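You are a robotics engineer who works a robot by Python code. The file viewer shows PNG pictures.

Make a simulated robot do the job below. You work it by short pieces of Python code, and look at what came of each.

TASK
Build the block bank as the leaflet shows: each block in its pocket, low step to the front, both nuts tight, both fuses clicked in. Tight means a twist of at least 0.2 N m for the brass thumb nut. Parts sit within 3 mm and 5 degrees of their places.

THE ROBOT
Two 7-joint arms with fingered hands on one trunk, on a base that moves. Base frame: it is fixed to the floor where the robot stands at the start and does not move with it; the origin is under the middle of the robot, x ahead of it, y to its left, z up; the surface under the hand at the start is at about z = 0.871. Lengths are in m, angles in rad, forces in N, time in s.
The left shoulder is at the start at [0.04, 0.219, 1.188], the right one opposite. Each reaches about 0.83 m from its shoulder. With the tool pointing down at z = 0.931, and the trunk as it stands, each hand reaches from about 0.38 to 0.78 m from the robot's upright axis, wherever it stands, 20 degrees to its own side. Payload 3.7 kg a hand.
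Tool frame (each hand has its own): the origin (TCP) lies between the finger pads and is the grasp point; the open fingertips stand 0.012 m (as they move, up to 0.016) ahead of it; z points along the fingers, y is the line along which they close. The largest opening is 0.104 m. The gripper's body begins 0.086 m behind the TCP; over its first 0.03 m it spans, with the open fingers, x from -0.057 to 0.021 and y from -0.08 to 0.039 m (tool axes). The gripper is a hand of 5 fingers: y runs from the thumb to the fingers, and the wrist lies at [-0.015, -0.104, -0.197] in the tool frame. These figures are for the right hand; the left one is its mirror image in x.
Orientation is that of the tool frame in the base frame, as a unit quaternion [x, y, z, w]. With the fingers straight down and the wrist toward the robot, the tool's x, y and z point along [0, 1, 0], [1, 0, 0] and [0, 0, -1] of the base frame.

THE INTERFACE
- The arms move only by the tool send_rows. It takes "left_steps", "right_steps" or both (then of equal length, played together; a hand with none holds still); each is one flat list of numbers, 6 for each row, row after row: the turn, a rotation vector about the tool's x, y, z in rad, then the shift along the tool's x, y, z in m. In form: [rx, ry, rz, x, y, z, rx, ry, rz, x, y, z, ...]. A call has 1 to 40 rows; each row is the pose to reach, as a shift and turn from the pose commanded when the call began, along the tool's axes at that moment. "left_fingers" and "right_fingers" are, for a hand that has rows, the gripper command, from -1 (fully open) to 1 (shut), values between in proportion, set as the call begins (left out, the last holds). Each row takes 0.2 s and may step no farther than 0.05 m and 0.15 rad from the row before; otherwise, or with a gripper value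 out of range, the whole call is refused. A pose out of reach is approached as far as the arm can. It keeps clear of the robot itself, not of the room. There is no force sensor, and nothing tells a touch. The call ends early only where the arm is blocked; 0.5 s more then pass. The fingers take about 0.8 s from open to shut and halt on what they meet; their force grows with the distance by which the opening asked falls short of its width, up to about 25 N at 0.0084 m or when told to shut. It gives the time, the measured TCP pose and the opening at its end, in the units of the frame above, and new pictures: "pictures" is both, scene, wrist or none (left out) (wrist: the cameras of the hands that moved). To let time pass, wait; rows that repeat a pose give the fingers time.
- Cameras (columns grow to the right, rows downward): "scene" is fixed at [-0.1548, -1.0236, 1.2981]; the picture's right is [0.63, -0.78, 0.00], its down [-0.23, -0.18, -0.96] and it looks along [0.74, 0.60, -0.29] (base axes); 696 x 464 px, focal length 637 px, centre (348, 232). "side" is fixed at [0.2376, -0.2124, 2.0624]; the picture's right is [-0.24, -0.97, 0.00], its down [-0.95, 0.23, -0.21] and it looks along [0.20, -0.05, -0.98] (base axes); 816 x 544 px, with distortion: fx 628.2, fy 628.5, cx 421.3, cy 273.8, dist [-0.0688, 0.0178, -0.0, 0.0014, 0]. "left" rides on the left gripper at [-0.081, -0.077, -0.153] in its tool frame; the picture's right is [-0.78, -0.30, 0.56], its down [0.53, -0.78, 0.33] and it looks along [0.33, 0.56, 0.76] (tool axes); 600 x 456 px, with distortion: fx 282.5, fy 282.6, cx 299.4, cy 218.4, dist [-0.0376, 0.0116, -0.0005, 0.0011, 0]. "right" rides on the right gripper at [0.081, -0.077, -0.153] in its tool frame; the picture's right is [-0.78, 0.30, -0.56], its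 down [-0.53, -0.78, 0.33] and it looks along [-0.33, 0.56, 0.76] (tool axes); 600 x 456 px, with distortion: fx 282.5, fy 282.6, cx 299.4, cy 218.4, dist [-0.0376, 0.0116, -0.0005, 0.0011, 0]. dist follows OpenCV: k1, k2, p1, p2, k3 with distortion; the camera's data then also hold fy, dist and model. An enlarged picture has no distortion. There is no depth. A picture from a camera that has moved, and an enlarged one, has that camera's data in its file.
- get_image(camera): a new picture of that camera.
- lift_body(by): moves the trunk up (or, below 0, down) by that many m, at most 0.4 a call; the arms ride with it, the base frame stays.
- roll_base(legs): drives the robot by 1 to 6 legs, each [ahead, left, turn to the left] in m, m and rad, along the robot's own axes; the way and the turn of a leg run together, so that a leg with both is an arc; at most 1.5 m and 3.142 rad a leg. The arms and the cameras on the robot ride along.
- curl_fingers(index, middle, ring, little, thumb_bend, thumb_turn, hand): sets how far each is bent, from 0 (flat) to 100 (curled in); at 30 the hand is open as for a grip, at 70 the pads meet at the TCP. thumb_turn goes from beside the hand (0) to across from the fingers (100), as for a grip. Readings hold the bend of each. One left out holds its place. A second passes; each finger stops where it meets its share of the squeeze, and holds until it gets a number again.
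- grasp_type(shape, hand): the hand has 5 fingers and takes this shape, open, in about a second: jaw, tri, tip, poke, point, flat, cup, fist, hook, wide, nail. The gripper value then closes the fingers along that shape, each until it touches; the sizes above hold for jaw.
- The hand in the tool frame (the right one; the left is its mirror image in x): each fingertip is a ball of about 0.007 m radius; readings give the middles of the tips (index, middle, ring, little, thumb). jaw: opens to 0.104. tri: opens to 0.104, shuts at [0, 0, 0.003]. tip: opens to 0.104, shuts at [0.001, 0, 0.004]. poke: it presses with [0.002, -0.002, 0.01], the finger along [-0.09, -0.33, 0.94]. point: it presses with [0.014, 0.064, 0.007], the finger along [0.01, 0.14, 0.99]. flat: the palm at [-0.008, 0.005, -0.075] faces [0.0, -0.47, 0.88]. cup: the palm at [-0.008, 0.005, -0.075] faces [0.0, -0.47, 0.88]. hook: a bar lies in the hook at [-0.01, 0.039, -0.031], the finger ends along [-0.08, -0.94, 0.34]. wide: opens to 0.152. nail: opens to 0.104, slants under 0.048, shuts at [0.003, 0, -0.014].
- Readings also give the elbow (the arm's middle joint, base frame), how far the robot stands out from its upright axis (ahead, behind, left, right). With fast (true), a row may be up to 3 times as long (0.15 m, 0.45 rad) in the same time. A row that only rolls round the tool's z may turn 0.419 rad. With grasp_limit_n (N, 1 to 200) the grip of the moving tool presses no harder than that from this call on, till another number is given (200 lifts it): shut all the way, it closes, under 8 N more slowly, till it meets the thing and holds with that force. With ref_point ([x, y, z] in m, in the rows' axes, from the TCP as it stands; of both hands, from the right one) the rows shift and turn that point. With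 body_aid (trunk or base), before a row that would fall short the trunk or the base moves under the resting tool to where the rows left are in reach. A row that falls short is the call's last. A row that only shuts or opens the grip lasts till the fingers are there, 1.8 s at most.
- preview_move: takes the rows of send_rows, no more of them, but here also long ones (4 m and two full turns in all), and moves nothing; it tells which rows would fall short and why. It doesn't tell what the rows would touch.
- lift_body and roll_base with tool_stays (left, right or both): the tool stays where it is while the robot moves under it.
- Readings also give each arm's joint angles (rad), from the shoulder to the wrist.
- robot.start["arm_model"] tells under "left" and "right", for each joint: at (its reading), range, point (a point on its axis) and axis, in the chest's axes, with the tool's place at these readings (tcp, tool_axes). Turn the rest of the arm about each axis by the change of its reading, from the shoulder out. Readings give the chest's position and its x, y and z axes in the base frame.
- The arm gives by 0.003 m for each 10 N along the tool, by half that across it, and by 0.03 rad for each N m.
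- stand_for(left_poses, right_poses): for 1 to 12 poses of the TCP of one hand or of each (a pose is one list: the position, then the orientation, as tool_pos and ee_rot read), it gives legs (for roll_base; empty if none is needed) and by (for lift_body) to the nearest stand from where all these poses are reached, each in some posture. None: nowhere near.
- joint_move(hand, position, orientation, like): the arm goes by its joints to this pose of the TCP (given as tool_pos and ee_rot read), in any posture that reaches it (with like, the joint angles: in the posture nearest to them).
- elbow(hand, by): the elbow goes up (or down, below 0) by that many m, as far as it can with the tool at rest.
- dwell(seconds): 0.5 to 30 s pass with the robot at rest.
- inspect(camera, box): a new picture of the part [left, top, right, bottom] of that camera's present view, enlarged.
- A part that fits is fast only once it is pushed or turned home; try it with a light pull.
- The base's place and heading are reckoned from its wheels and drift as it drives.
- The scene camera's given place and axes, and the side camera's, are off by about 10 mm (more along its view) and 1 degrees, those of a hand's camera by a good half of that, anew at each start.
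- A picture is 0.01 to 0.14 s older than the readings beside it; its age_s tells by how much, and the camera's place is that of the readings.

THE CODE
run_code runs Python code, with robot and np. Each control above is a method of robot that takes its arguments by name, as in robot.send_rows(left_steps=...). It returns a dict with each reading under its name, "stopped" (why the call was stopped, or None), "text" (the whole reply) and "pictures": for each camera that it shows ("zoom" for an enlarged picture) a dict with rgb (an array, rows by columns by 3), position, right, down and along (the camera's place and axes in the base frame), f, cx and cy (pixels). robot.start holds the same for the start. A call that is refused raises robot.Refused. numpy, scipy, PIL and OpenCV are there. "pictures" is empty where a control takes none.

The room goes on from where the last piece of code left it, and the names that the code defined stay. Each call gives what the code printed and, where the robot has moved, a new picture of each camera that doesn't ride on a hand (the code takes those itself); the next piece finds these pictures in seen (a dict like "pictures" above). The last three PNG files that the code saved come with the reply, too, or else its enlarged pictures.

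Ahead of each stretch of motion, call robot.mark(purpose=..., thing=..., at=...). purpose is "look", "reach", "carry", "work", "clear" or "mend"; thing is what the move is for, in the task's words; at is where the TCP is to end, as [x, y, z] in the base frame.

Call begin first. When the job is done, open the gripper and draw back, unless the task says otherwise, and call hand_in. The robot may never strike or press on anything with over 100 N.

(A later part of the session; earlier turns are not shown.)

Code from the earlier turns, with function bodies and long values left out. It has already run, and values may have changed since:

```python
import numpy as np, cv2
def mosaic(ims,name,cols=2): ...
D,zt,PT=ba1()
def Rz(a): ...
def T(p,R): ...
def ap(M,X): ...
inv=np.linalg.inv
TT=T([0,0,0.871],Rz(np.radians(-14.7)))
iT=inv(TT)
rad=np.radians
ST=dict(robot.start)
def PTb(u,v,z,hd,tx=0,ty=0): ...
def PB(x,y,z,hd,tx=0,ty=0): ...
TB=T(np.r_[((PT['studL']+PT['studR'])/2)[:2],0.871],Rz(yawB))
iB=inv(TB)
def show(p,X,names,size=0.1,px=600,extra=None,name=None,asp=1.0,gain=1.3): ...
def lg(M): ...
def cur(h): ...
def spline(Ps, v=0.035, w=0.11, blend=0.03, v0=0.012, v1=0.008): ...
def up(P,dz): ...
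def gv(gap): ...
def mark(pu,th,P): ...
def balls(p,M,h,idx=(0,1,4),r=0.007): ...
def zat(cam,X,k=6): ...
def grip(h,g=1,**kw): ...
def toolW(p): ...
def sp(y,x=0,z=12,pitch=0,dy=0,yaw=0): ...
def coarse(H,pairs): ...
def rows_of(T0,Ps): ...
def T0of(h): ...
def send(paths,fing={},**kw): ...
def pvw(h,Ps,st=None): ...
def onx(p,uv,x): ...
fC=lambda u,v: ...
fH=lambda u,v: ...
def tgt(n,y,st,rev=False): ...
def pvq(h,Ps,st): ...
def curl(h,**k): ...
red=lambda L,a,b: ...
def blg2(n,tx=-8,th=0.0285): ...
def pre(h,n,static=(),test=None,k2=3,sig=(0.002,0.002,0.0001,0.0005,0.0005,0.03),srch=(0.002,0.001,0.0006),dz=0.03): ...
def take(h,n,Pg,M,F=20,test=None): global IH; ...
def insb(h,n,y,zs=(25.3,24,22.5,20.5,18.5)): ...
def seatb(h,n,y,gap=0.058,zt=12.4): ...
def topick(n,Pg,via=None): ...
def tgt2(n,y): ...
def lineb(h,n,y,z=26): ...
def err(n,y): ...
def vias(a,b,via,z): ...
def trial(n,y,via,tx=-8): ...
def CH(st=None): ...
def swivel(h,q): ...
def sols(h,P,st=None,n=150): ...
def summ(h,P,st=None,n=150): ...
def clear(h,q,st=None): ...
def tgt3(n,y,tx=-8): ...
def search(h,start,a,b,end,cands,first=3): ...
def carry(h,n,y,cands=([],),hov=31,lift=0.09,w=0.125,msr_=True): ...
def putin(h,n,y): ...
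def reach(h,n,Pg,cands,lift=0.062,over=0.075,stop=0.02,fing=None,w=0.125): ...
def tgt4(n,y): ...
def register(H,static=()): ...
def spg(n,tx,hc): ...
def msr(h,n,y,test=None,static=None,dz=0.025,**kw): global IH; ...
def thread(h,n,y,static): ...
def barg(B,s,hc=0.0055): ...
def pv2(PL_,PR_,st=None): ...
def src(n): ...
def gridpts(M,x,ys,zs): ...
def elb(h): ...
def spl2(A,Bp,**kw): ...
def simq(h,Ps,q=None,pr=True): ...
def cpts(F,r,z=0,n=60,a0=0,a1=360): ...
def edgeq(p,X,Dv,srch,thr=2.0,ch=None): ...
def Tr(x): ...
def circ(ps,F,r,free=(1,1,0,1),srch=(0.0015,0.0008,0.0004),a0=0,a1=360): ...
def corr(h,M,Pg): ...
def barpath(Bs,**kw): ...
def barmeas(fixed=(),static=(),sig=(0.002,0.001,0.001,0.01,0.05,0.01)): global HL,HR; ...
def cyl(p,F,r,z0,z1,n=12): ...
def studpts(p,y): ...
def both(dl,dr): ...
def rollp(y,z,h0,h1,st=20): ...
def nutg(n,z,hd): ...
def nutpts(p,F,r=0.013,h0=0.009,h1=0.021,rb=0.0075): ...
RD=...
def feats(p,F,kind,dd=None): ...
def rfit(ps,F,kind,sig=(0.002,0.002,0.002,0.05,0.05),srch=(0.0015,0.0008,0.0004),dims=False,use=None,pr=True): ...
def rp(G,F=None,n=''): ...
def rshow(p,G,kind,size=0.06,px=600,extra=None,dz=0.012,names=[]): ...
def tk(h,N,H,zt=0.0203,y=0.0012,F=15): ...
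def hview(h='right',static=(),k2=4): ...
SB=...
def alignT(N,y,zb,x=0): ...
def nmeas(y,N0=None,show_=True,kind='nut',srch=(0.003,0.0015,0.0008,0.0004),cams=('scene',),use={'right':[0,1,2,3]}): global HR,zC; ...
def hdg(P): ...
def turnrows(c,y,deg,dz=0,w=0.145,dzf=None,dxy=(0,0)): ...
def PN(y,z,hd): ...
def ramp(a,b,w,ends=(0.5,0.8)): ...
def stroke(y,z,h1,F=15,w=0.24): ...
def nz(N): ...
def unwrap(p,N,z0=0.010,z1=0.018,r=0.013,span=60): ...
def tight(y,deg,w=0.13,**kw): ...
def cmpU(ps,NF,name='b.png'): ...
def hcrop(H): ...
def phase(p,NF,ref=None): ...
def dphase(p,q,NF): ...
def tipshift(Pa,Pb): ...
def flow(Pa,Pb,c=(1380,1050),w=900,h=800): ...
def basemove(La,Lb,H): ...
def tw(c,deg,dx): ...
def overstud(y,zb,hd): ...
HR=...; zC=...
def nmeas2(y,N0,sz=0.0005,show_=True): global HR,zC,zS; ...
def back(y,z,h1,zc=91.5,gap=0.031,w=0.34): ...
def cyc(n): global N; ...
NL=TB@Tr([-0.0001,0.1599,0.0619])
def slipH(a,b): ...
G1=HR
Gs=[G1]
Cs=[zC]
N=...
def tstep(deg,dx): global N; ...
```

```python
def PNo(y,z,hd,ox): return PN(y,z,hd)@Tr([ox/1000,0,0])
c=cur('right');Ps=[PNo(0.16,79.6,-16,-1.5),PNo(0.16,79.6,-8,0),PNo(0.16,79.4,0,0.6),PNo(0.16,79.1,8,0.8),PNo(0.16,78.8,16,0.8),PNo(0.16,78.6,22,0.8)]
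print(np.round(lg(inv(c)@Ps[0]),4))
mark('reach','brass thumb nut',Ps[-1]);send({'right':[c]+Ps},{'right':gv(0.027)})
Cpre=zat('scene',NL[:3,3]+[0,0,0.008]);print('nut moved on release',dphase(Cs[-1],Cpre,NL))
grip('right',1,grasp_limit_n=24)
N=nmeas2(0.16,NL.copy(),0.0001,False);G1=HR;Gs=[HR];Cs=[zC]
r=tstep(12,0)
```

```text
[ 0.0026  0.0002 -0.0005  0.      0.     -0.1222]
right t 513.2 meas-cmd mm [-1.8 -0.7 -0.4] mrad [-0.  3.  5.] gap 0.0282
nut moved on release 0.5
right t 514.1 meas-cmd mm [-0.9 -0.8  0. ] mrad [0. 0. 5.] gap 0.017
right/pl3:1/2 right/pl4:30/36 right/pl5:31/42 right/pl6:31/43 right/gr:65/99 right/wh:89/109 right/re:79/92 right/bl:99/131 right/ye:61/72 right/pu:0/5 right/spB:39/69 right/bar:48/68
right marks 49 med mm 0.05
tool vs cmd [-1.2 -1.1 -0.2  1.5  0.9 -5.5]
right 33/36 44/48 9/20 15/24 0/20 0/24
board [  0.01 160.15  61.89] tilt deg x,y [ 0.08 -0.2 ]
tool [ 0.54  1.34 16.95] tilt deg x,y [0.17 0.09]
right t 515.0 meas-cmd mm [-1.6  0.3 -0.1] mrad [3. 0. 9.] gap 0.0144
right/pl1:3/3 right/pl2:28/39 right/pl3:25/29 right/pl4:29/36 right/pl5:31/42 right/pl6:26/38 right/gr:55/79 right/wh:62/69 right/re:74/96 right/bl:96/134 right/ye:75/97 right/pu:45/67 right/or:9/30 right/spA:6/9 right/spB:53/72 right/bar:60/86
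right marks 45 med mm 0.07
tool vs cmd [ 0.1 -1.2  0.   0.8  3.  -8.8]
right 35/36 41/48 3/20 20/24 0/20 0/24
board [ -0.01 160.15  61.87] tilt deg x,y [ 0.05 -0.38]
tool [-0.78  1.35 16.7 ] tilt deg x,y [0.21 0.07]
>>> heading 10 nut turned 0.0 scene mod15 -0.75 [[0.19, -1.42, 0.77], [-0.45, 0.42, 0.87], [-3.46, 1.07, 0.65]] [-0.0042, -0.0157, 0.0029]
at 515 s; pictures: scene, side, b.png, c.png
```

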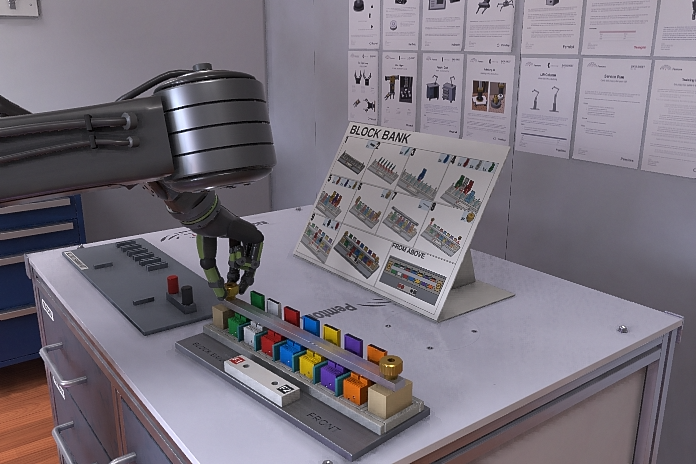

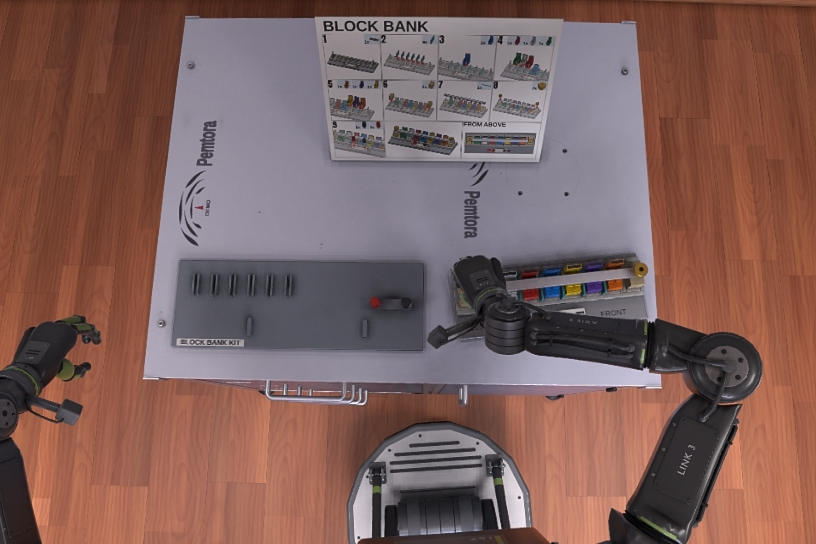

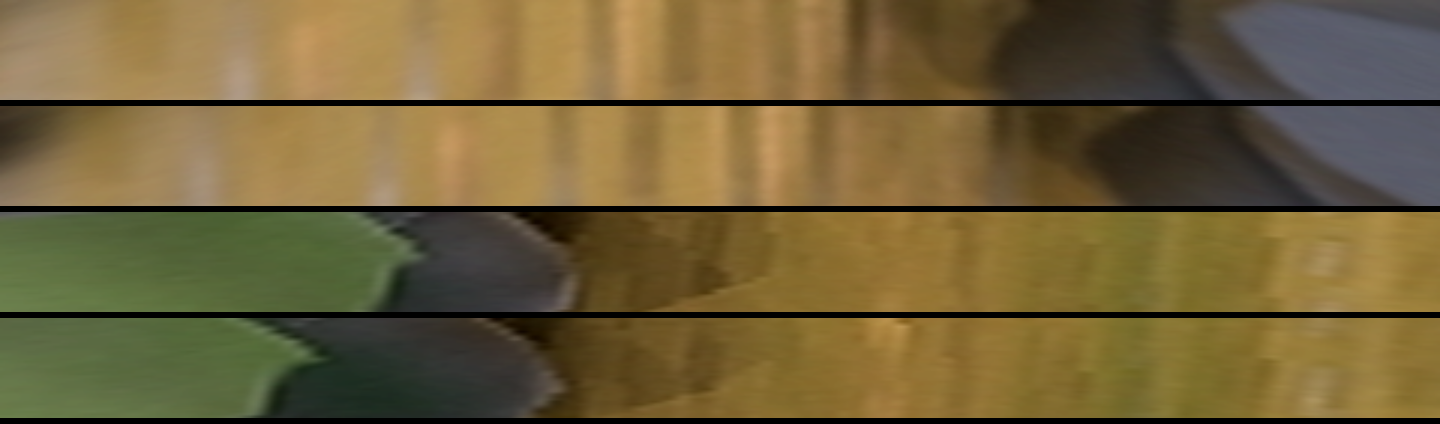

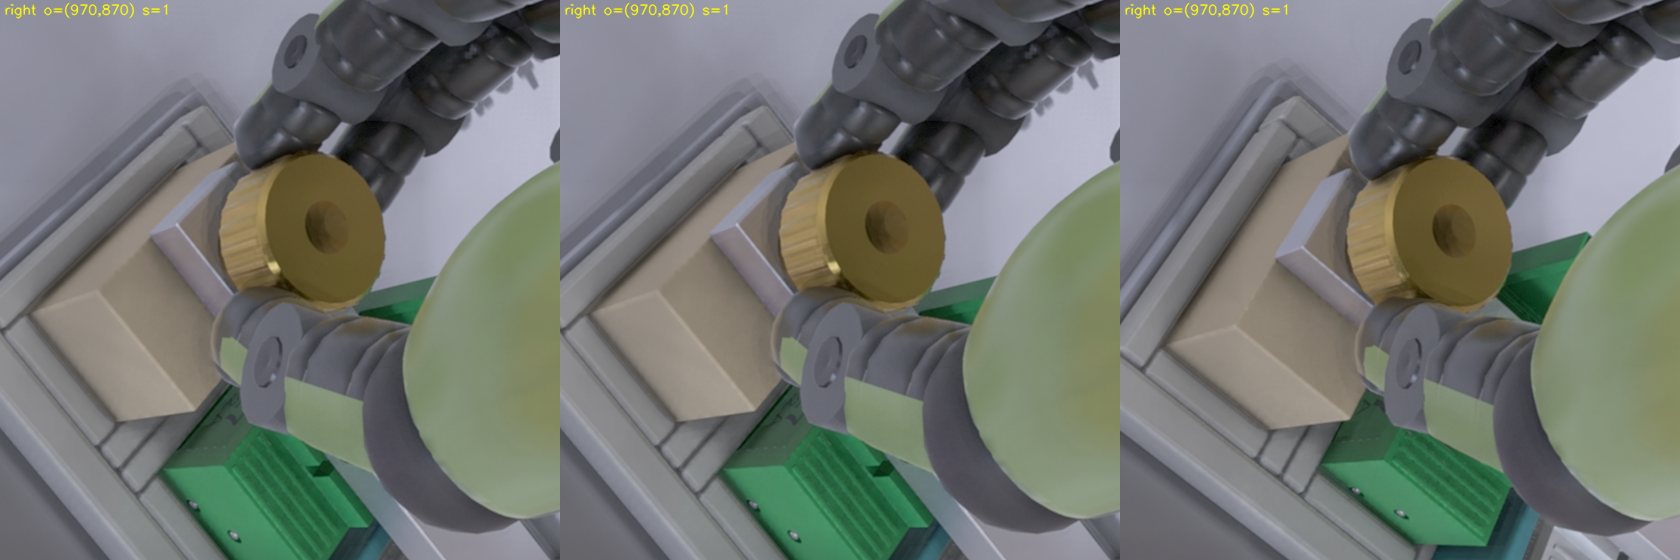

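```python
r=tstep(4,-2.6)
```

```text
right t 515.7 meas-cmd mm [-0.7  2.3 -0.3] mrad [ 6. -3. 16.] gap 0.014
right/pl1:19/24 right/pl2:30/42 right/pl3:24/28 right/pl4:27/33 right/pl5:28/40 right/pl6:24/36 right/gr:54/71 right/wh:53/60 right/re:63/76 right/bl:90/121 right/ye:66/87 right/pu:59/67 right/or:28/45 right/spA:1/1 right/spB:56/74 right/bar:50/84
right marks 43 med mm 0.08
tool vs cmd [  1.9  -1.4  -0.1  -1.2   5.8 -21.9]
right 36/36 42/48 2/20 15/24 0/20 0/24
board [ -0.11 160.14  61.87] tilt deg x,y [ 0.11 -0.3 ]
tool [ 0.06  1.36 16.81] tilt deg x,y [-0.02 -0.15]
>>> heading 6 nut turned -1.0 scene mod15 -1.5 [[0.68, -1.27, 0.67], [0.78, 0.42, 0.77], [-2.73, 1.36, 0.64]] [-0.0037, -0.0152, 0.0022]
at 516 s; pictures: scene, side, b.png, c.png
```

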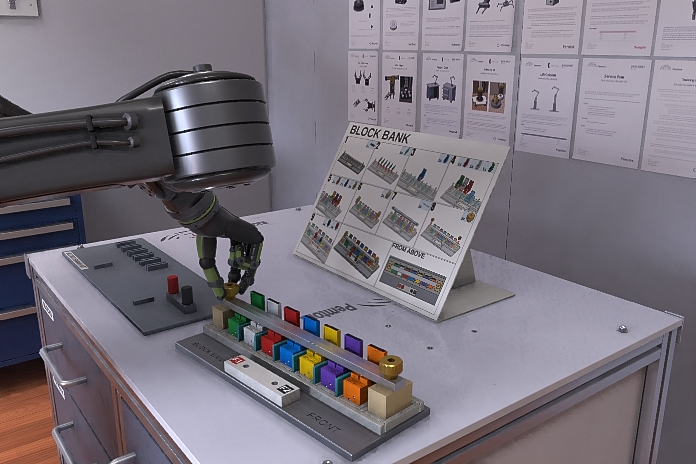

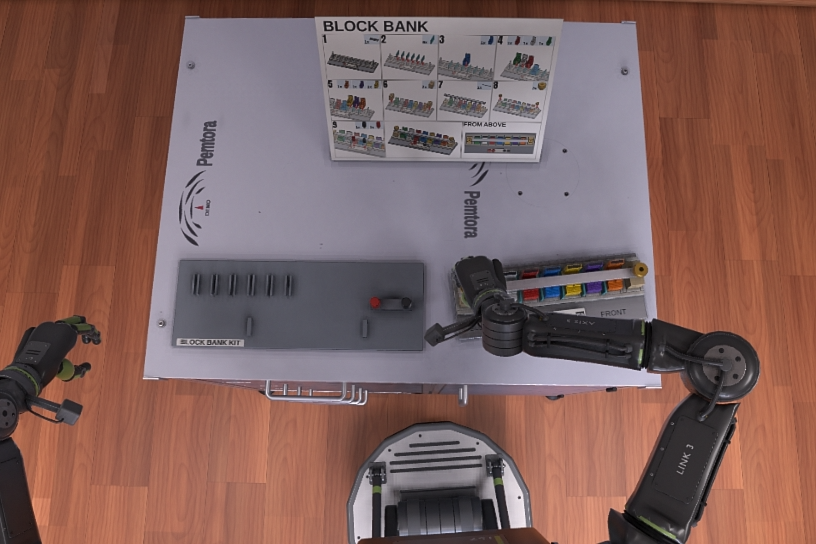

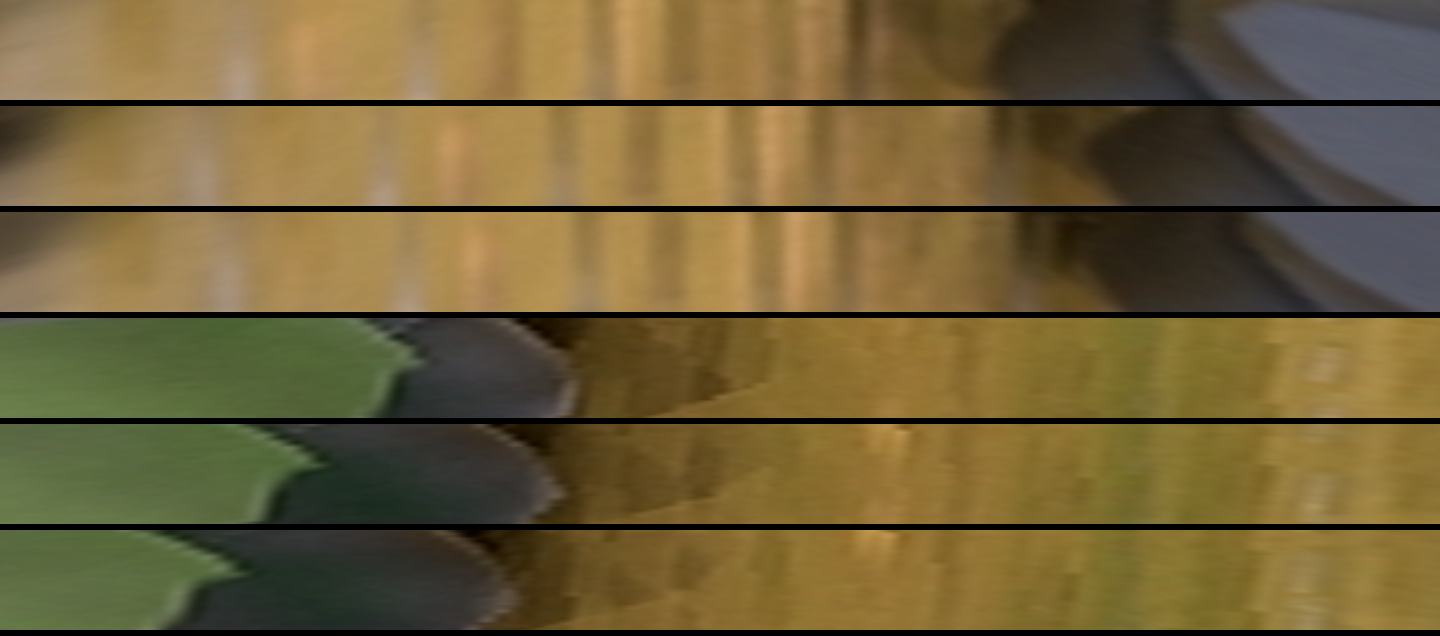

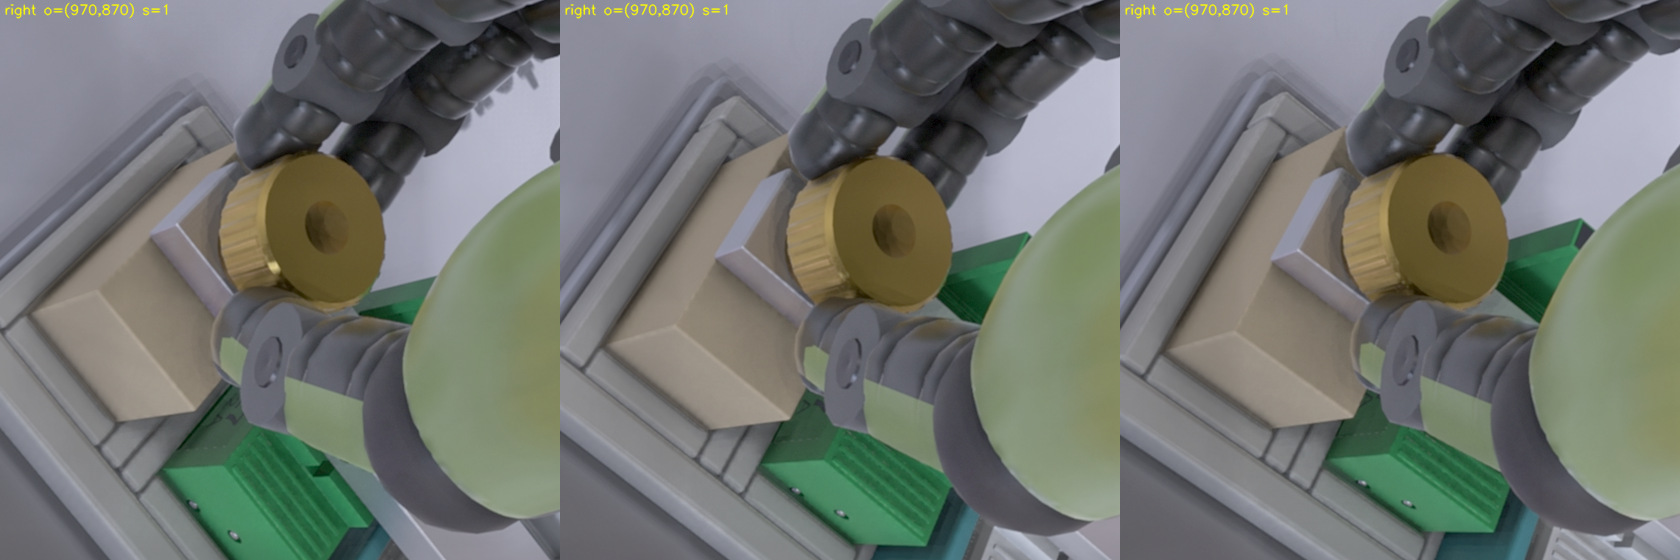

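```python
RD['fuse']=dict(F=[('t',0.0082,0.0275),('s',0.009,0.003,0.025),('b',0.009,0.0)])
XF=(PT['fuseR']+PT['fuseK'])/2-[0,0,0.015];zFc=zat('scene',XF);zFs=zat('side',XF)
fr,fk_=ap(iT,PT['fuseR']),ap(iT,PT['fuseK'])
FR_=TT@Tr([fr[0],fr[1],0.022]);FK=TT@Tr([fk_[0],fk_[1],0.022])
FR_,dd=rfit([zFc,zFs],FR_,'fuse',sig=(0.002,0.002,0.001,1e-4,1e-4),dims=True,use={'side':[0]});rp(FR_,TT)
for i,f in enumerate(RD['fuse']['F']):
    f=list(f);f[1]+=dd[2*i]
    if f[0]!='s': f[2]+=dd[2*i+1]
    RD['fuse']['F'][i]=tuple(f)
print(RD['fuse'])
FK=rfit([zFc,zFs],FK,'fuse',sig=(0.002,0.002,0.001,1e-4,1e-4),use={'side':[0]});rp(FK,TT)
XH=ap(TB,[-0.0652,0,0.0264]);zHc=zat('scene',XH,5)
HF=[]
for s in(1,-1):
    F,r=circ([zHc]+([HR] if s==1 else []),TB@Tr([-0.0652,s*0.03,0.0264]),0.0035,free=(1,1,0,1));HF.append(F);print(np.round(ap(iB,F[:3,3])*1000,2))
zl=zat('scene',ap(TT,[0.80,0.0,0.04]),6)
mosaic([rshow(zFc,FR_,'fuse',0.06),rshow(zFc,FK,'fuse',0.06),show(zFs,XF,[],0.11,extra=np.r_[feats(zFs,FR_,'fuse')[0][:48:2],feats(zFs,FK,'fuse')[0][:48:2]]),show(zHc,XH,[],0.1,extra=np.r_[cpts(HF[0],r,n=16)[0],cpts(HF[1],r,n=16)[0]]),show(zl,ap(TT,[0.80,0.0,0.04]),[],0.14)],'a.png',3)
```

```text
scene 24/48 20/20 22/24 | side 47/48 0/20 0/24
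[ 0.72 -0.38 -0.22  0.   -0.9   0.41]
 [477.46 -53.46  22.11] tilt deg x,y [-0. -0.]
{'F': [('t', np.float64(0.008923026871876781), np.float64(0.02712265794537084)), ('s', np.float64(0.008782645667198568), 0.003, 0.025), ('b', np.float64(0.008103629658542225), np.float64(0.00040525701219961237))]}
scene 25/48 15/20 21/24 | side 35/48 0/20 0/24
 [ 477.73 -111.47   22.03] tilt deg x,y [-0.  0.]
circ [-0.16  0.47  0.    0.92] r 4.42 in 65 120
[-65.36  30.47  26.4 ]
circ [-0.69 -0.77  0.    0.93] r 4.43 in 60 60
[-65.89 -30.77  26.4 ]
at 516 s; pictures: a.png
```

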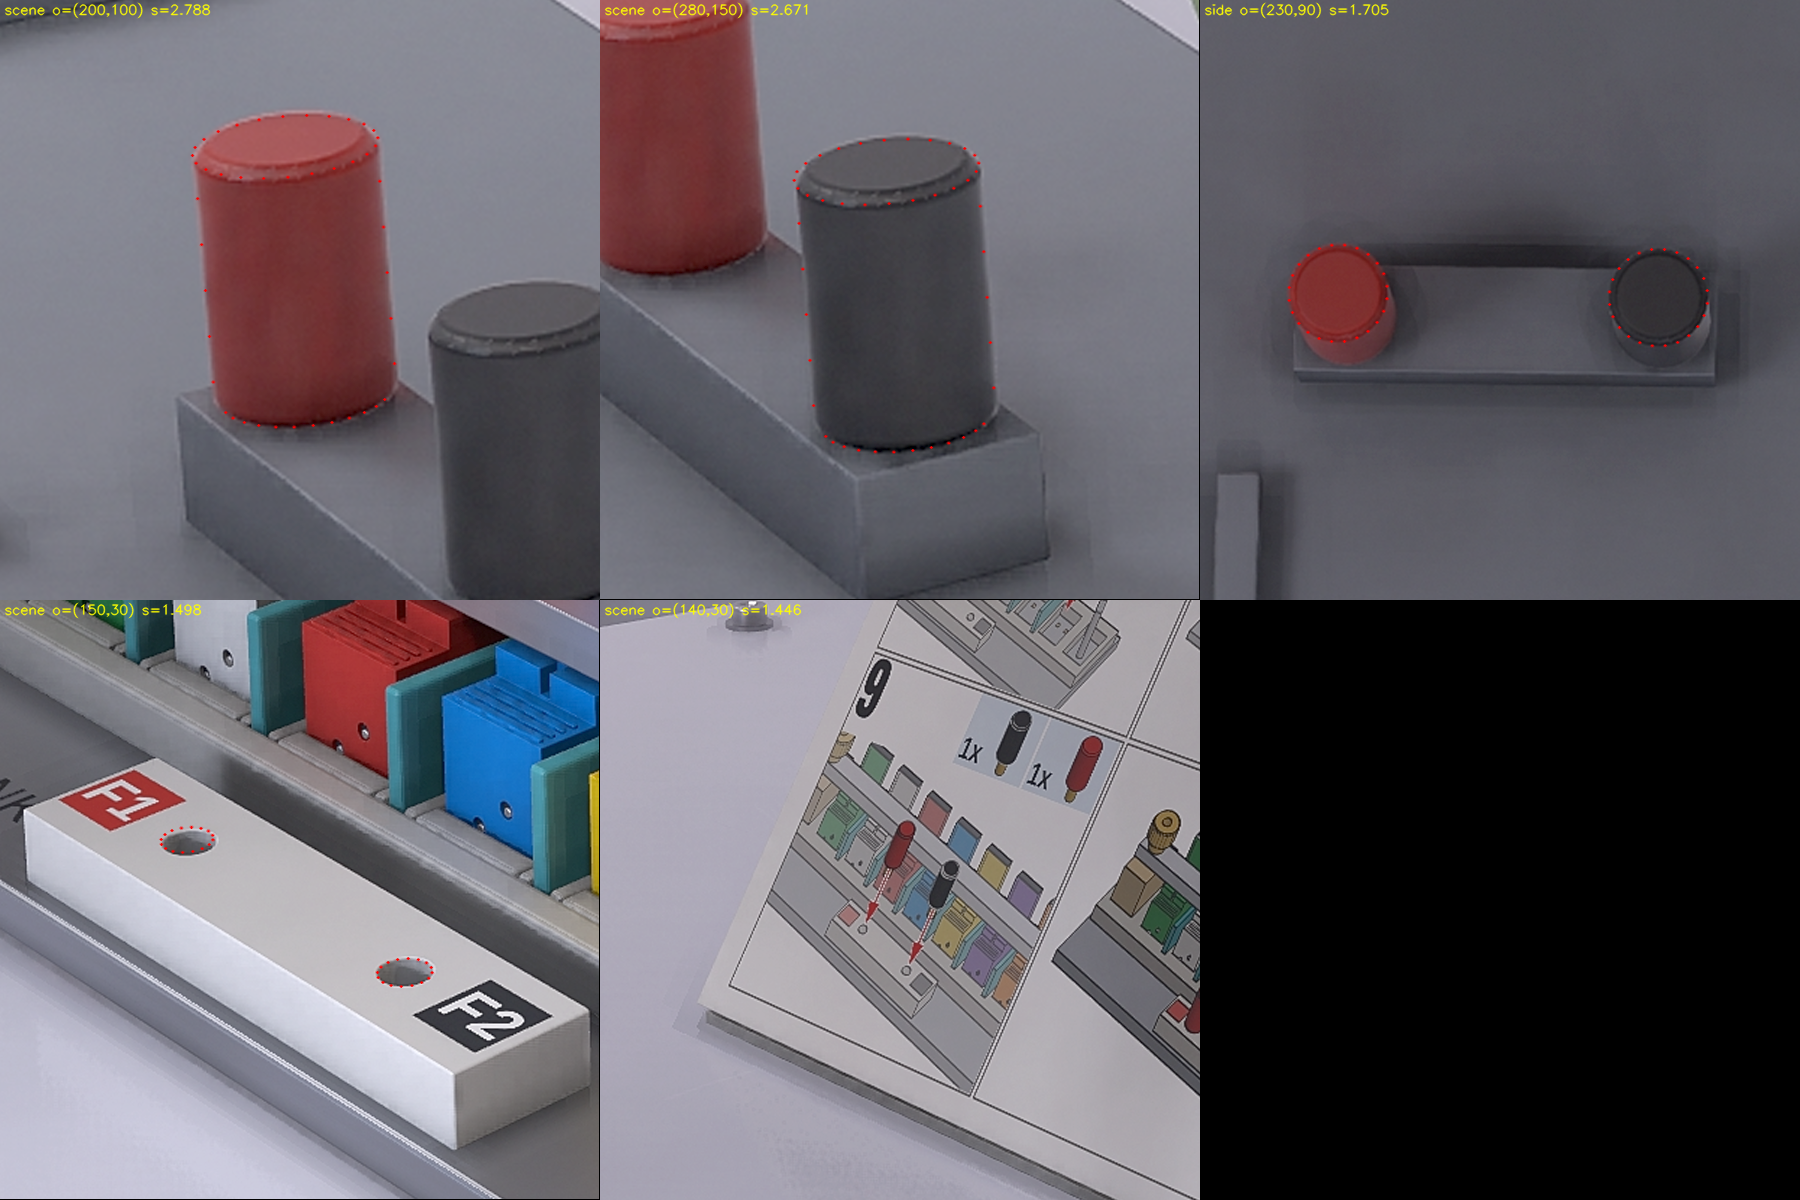

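```python
c=cur('right');c1=c@Tr([0.003,0,0]);fr=ap(iT,FR_[:3,3])
def fuseg(f,z,hd=7.3): return PTb(f[0],f[1],z,hd)
Ps=[c,c1]+spline([c1,up(c1,0.036),fuseg(fr,0.112),fuseg(fr,0.068)],v=0.034,blend=0.035,v0=0.008);print(len(Ps))
for P in Ps: print(np.round(ap(iB,P[:3,3])*1000),end=' ')
if pvw('right',Ps):
    mark('reach','red fuse',fuseg(fr,0.044));send({'right':Ps},{'right':gv(0.029)})
    HR=hview();XF=FR_[:3,3]+[0,0,0.02];zC=zat('scene',XF)
    zN=zat('scene',NL[:3,3]+[0,0,0.008]);print('left nut phase',dphase(Cs[-1],zN,NL))
    zHs=zat('side',XH);zHc=zat('scene',XH,5)
    mosaic([rshow(p,FR_,'fuse',0.07,extra=balls(p,toolW(HR),'right'),dz=0.025) for p in(HR,zC)]+[rshow(zN,NL,'nut',0.06)],'a.png',3)
```

```text
12
[  0. 158.  79.] [ -0. 161.  79.] [ -0. 161.  90.] [ -0. 164. 109.] [ -0. 190. 114.] [ -0. 223. 114.] [ -0. 257. 113.] [ -0. 290. 113.] [ -0. 318. 112.] [ -0. 331.  95.] [ -0. 331.  79.] [ -0. 331.  68.] every row is in reach
right t 519.8 meas-cmd mm [-0.5 -1.   0.3] mrad [3. 3. 5.] gap 0.0306

right marks 47 med mm 0.06
tool vs cmd [-1.4 -0.7 -1.7  6.7  2.  -4.2]
left nut phase 5.75
at 520 s; pictures: scene, side, a.png
```

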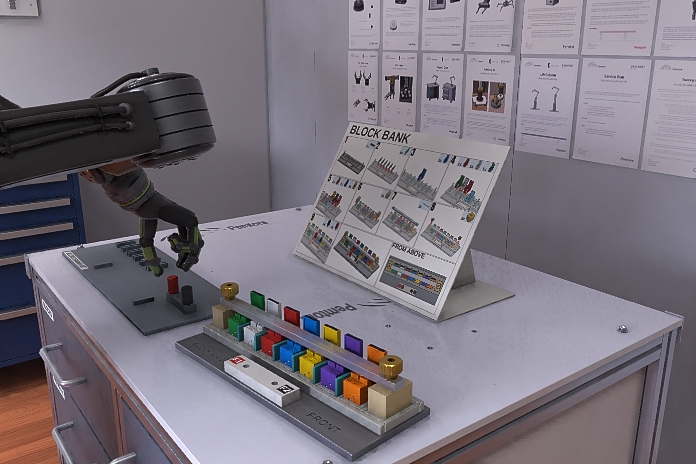

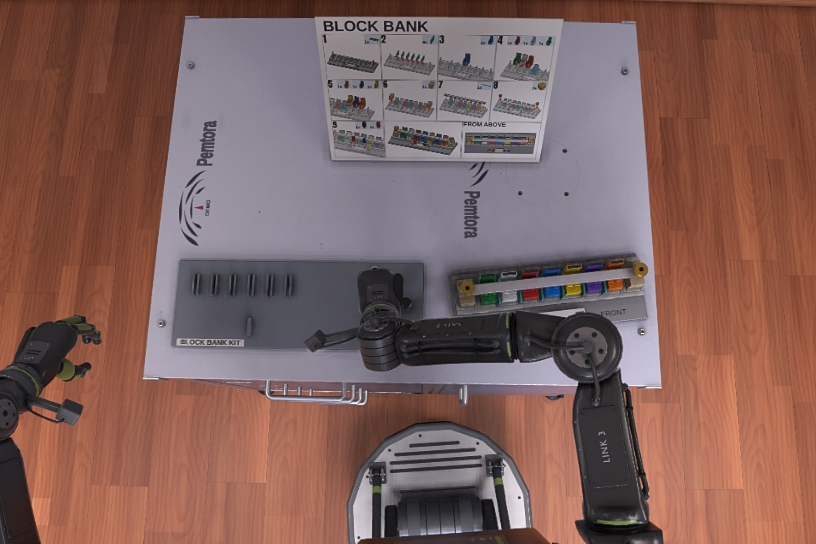

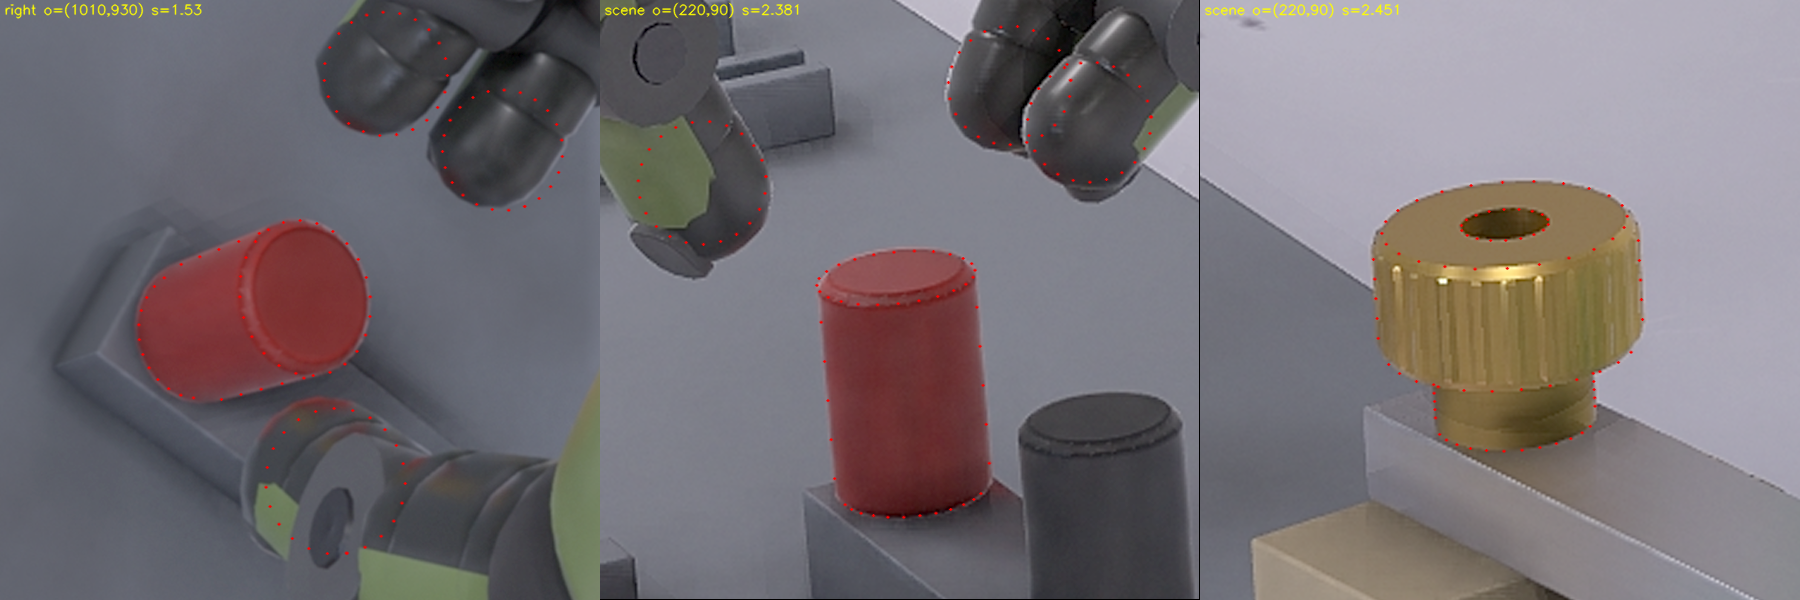

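```python
cmpU([Cpre,Cs[0],Cs[1],Cs[-1],zN],NL)
RD['fuse']=dict(F=[('t',0.0074,0.0279),('s',0.0088,0.003,0.025),('b',0.0083,0.0006),('b',0.0088,0.0268)])
FR_,dd=rfit([zC,zFs,HR],FR_,'fuse',sig=(0.002,0.002,0.0003,1e-4,1e-4),dims=True,use={'side':[0]},srch=(0.0006,0.0004));rp(FR_,TT);rp(FR_,toolW(HR))
for i,f in enumerate(RD['fuse']['F']):
    f=list(f);f[1]+=dd[2*i]
    if f[0]!='s': f[2]+=dd[2*i+1]
    RD['fuse']['F'][i]=tuple(f)
print(np.round([f[1:3] for f in RD['fuse']['F']],5))
mosaic([rshow(p,FR_,'fuse',0.045,dz=0.015) for p in(HR,zC,zFs)],'a.png',3)
```

```text
scene 34/48 20/20 20/24 15/24 | side 25/48 0/20 0/24 0/24 | right 20/48 10/20 15/24 11/24
[ 0.22  0.04 -0.04  0.    0.21 -0.05  0.09  0.29]
 [477.45 -53.65  22.21] tilt deg x,y [-0. -0.]
 [ 1.15  1.01 47.49] tilt deg x,y [-0.11  0.38]
[[0.0076 0.0279]
 [0.0088 0.003 ]
 [0.0085 0.0006]
 [0.0089 0.0271]]
at 520 s; pictures: b.png, a.png
```

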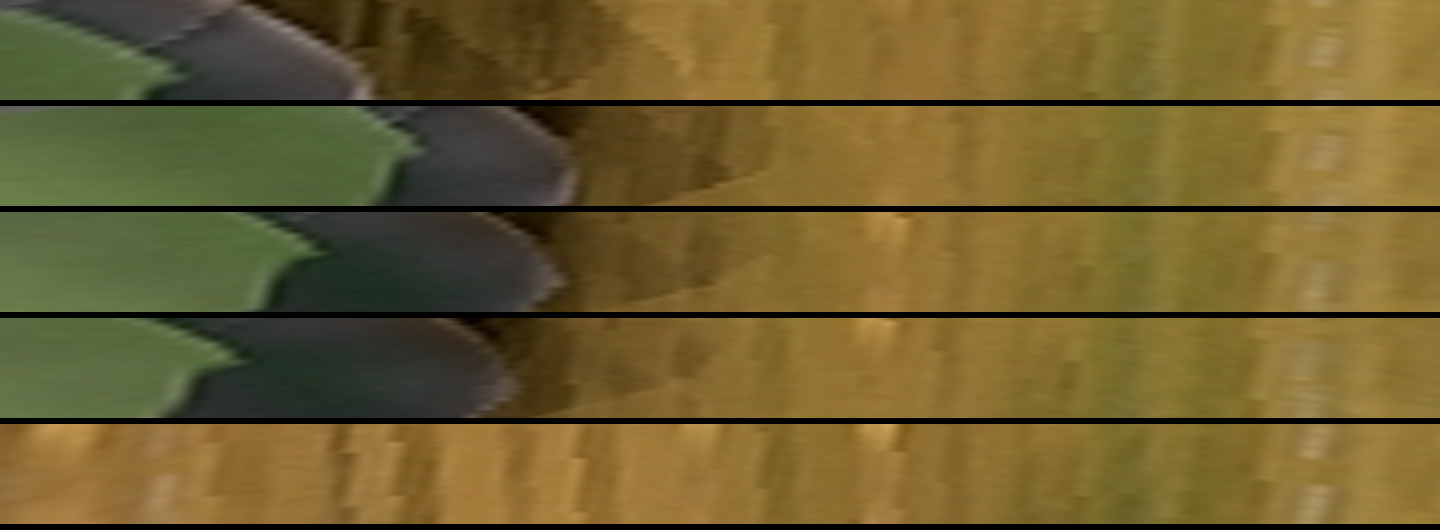

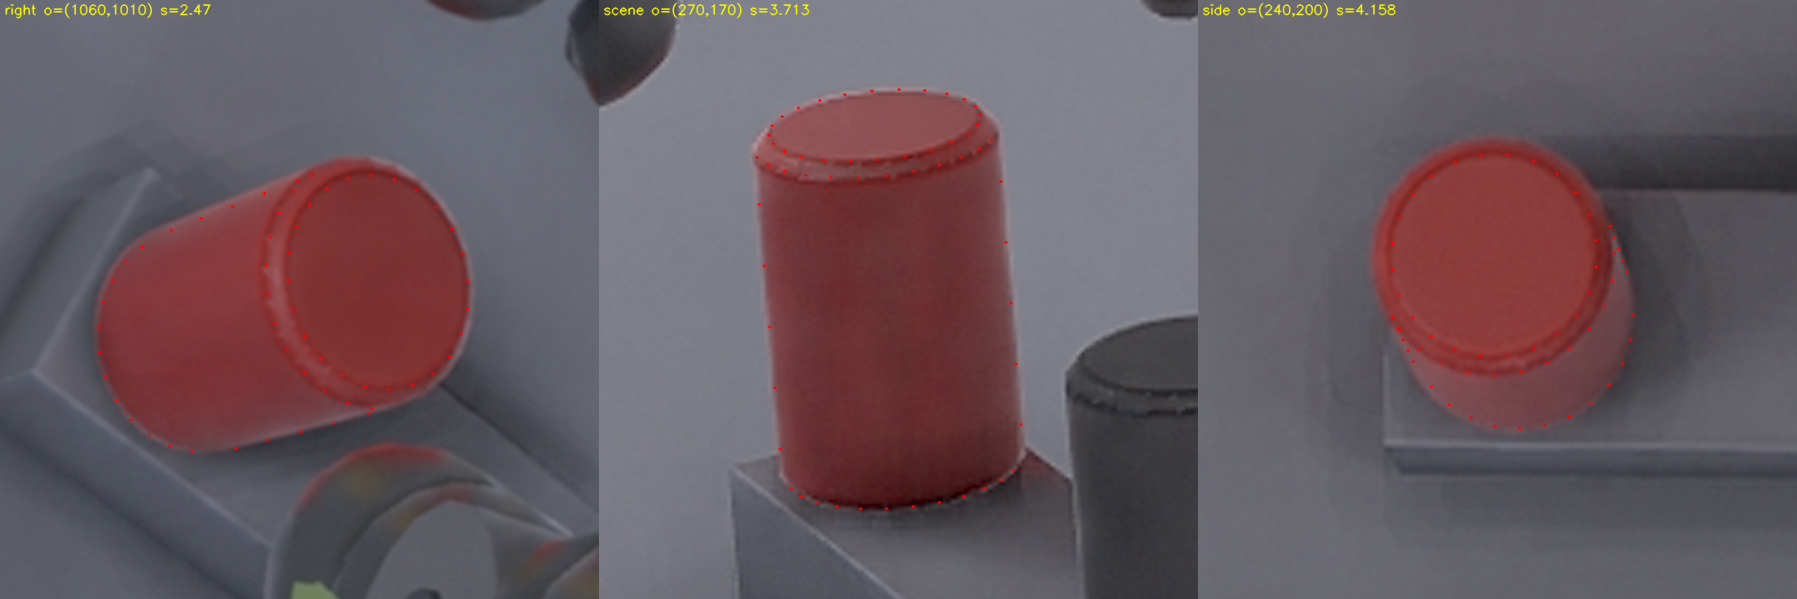

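```python
RD['fuse']=dict(F=[('t',0.0076,0.0279),('s',0.0089,0.003,0.025),('b',0.0085,0.0006),('b',0.0089,0.0269)])
tk('right',FR_,HR,zt=0.0208,y=0.0,F=15)
HR=hview();zC=zat('scene',XF)
FR_=rfit([HR,zC],FR_,'fuse',sig=(0.001,0.001,0.001,0.03,0.03));rp(FR_,TT);rp(FR_,toolW(HR))
mosaic([rshow(p,FR_,'fuse',0.06,dz=0.015,extra=balls(p,toolW(HR),'right')) for p in(HR,zC)],'a.png',3)
```

```text
right t 520.7 meas-cmd mm [-1.8 -1.   0.9] mrad [2. 7. 3.] gap 0.0306
right t 522.0 meas-cmd mm [-1.2 -1.1  1.3] mrad [3. 5. 6.] gap 0.0125
[[0.0101, 0.0081, 0.0041], [-0.0087, 0.0134, 0.003], [-0.0245, -0.0069, -0.0547], [-0.0357, -0.0081, -0.0618], [-0.0002, -0.0178, 0.003]]

right marks 39 med mm 0.06
tool vs cmd [-1.1 -1.  -2.   6.1  2.2 -4.8]
right 17/48 11/20 19/24 12/24 | scene 34/48 10/20 18/24 10/24
 [476.52 -53.41  22.45] tilt deg x,y [-1.26 -1.41]
 [ 0.03 -0.79 20.82] tilt deg x,y [1.11 1.78]
at 522 s; pictures: scene, side, a.png
```

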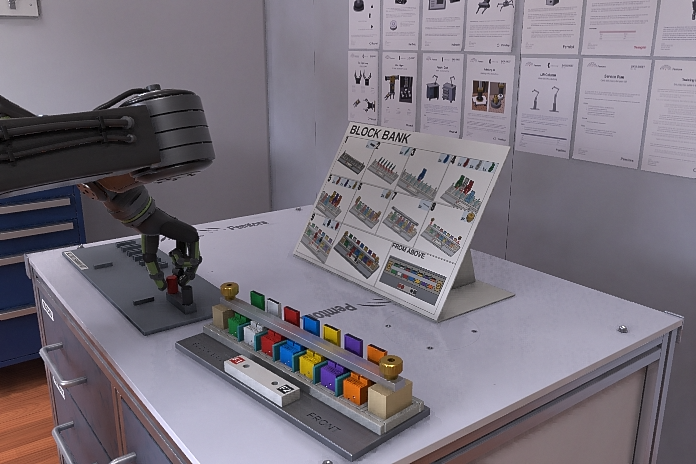

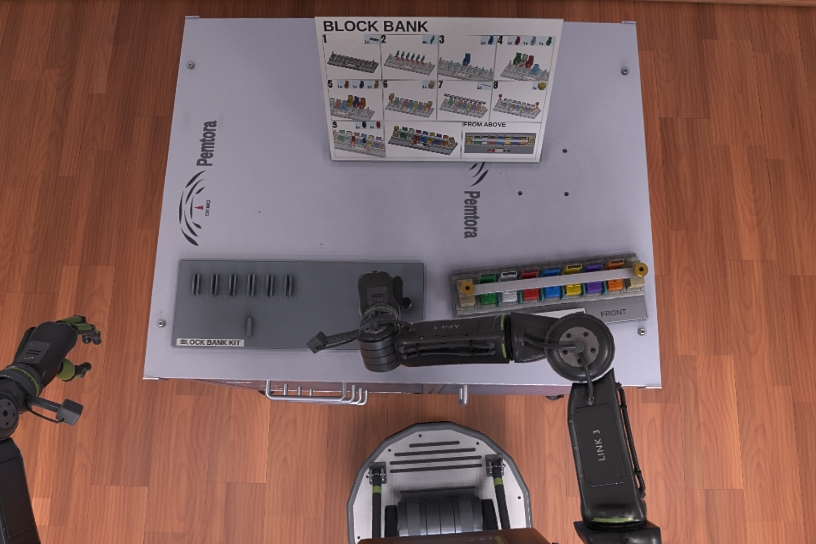

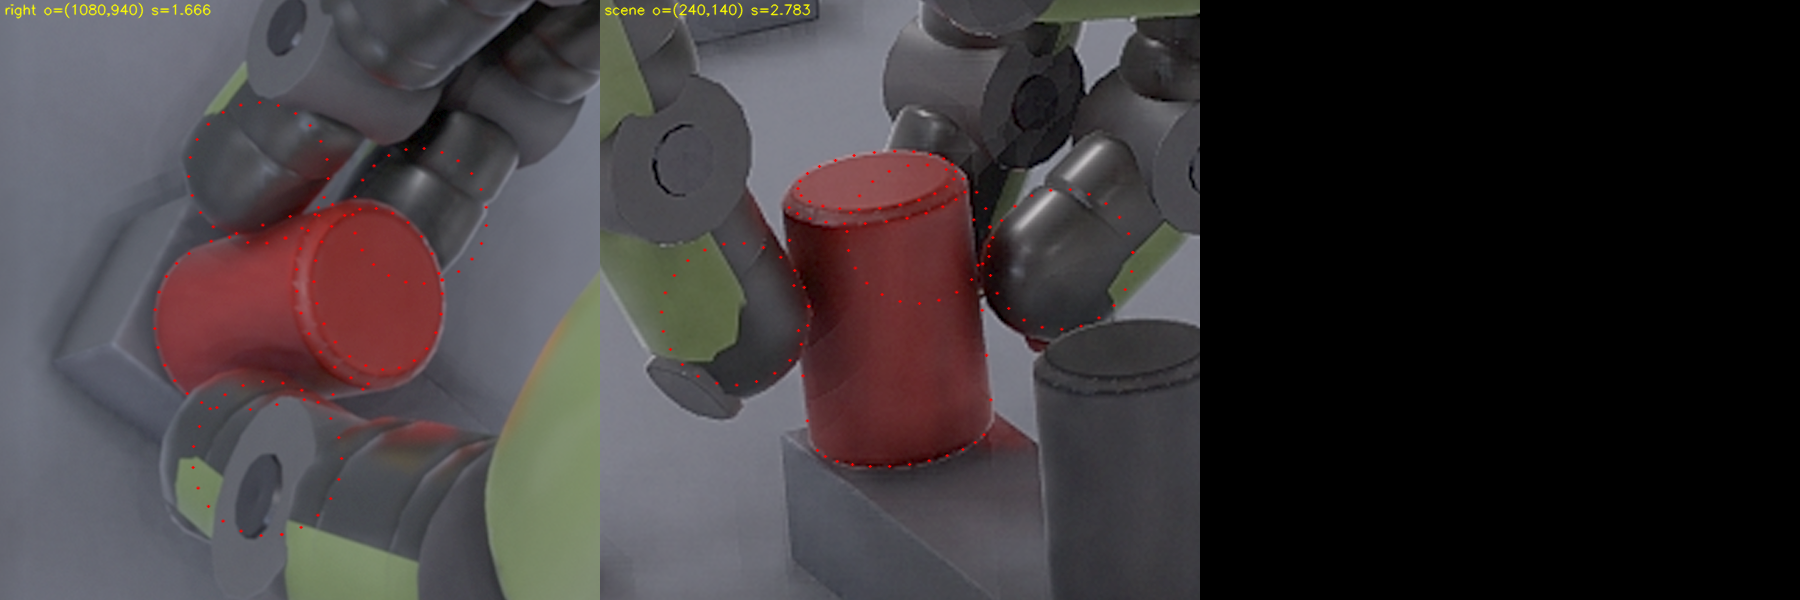

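```python
IH=inv(toolW(HR))@FR_;c=cur('right')
def overhole(s,zb): return PB(-0.0654,s*0.030,zb/1000+0.0208,0)@Tr([0.0015,0.0015,0])
Ps=[up(c,0.003),up(c,0.009)]+spline([up(c,0.009),up(c,0.060),overhole(1,80),overhole(1,48)],v=0.036,blend=0.04,v0=0.008,v1=0.006);print(len(Ps))
if pvw('right',Ps):
    mark('carry','red fuse',overhole(1,26.4));send({'right':Ps})
    print(elb('right'),np.round(ST['right_joint angles'],2),ST['right_fingertips'])
    HR=hview(static=SB);F=toolW(HR)@IH;X=F[:3,3]+[0,0,-0.003];zC=zat('scene',X);zS=zat('side',X)
    mosaic([rshow(p,F,'fuse',0.08,dz=-0.002) for p in(HR,zC,zS)],'a.png',3)
```

```text
16
every row is in reach
right t 525.6 meas-cmd mm [0.5 1.1 0.4] mrad [3. 5. 6.] gap 0.0117
[ 0.257 -0.658  0.345] [ 1.77  1.01 -1.99  2.24  0.84 -1.12  1.41] [[0.009, 0.0086, 0.0033], [-0.0103, 0.012, 0.0028], [-0.0247, -0.004, -0.0654], [-0.0366, -0.0061, -0.0698], [-0.0006, -0.0146, 0.0017]]
right/pl1:2/8 right/pl3:26/36 right/pl5:38/43 right/pl6:16/23 right/gr:111/131 right/wh:116/142 right/re:47/56 right/bl:26/52 right/ye:12/21 right/pu:4/26 right/or:6/19 right/spA:6/7 right/spB:58/62 right/bar:44/55
right marks 35 med mm 0.04
tool vs cmd [-1.1 -0.5 -1.5  6.9  1.3 -5.2]
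at 526 s; pictures: scene, side, a.png
```

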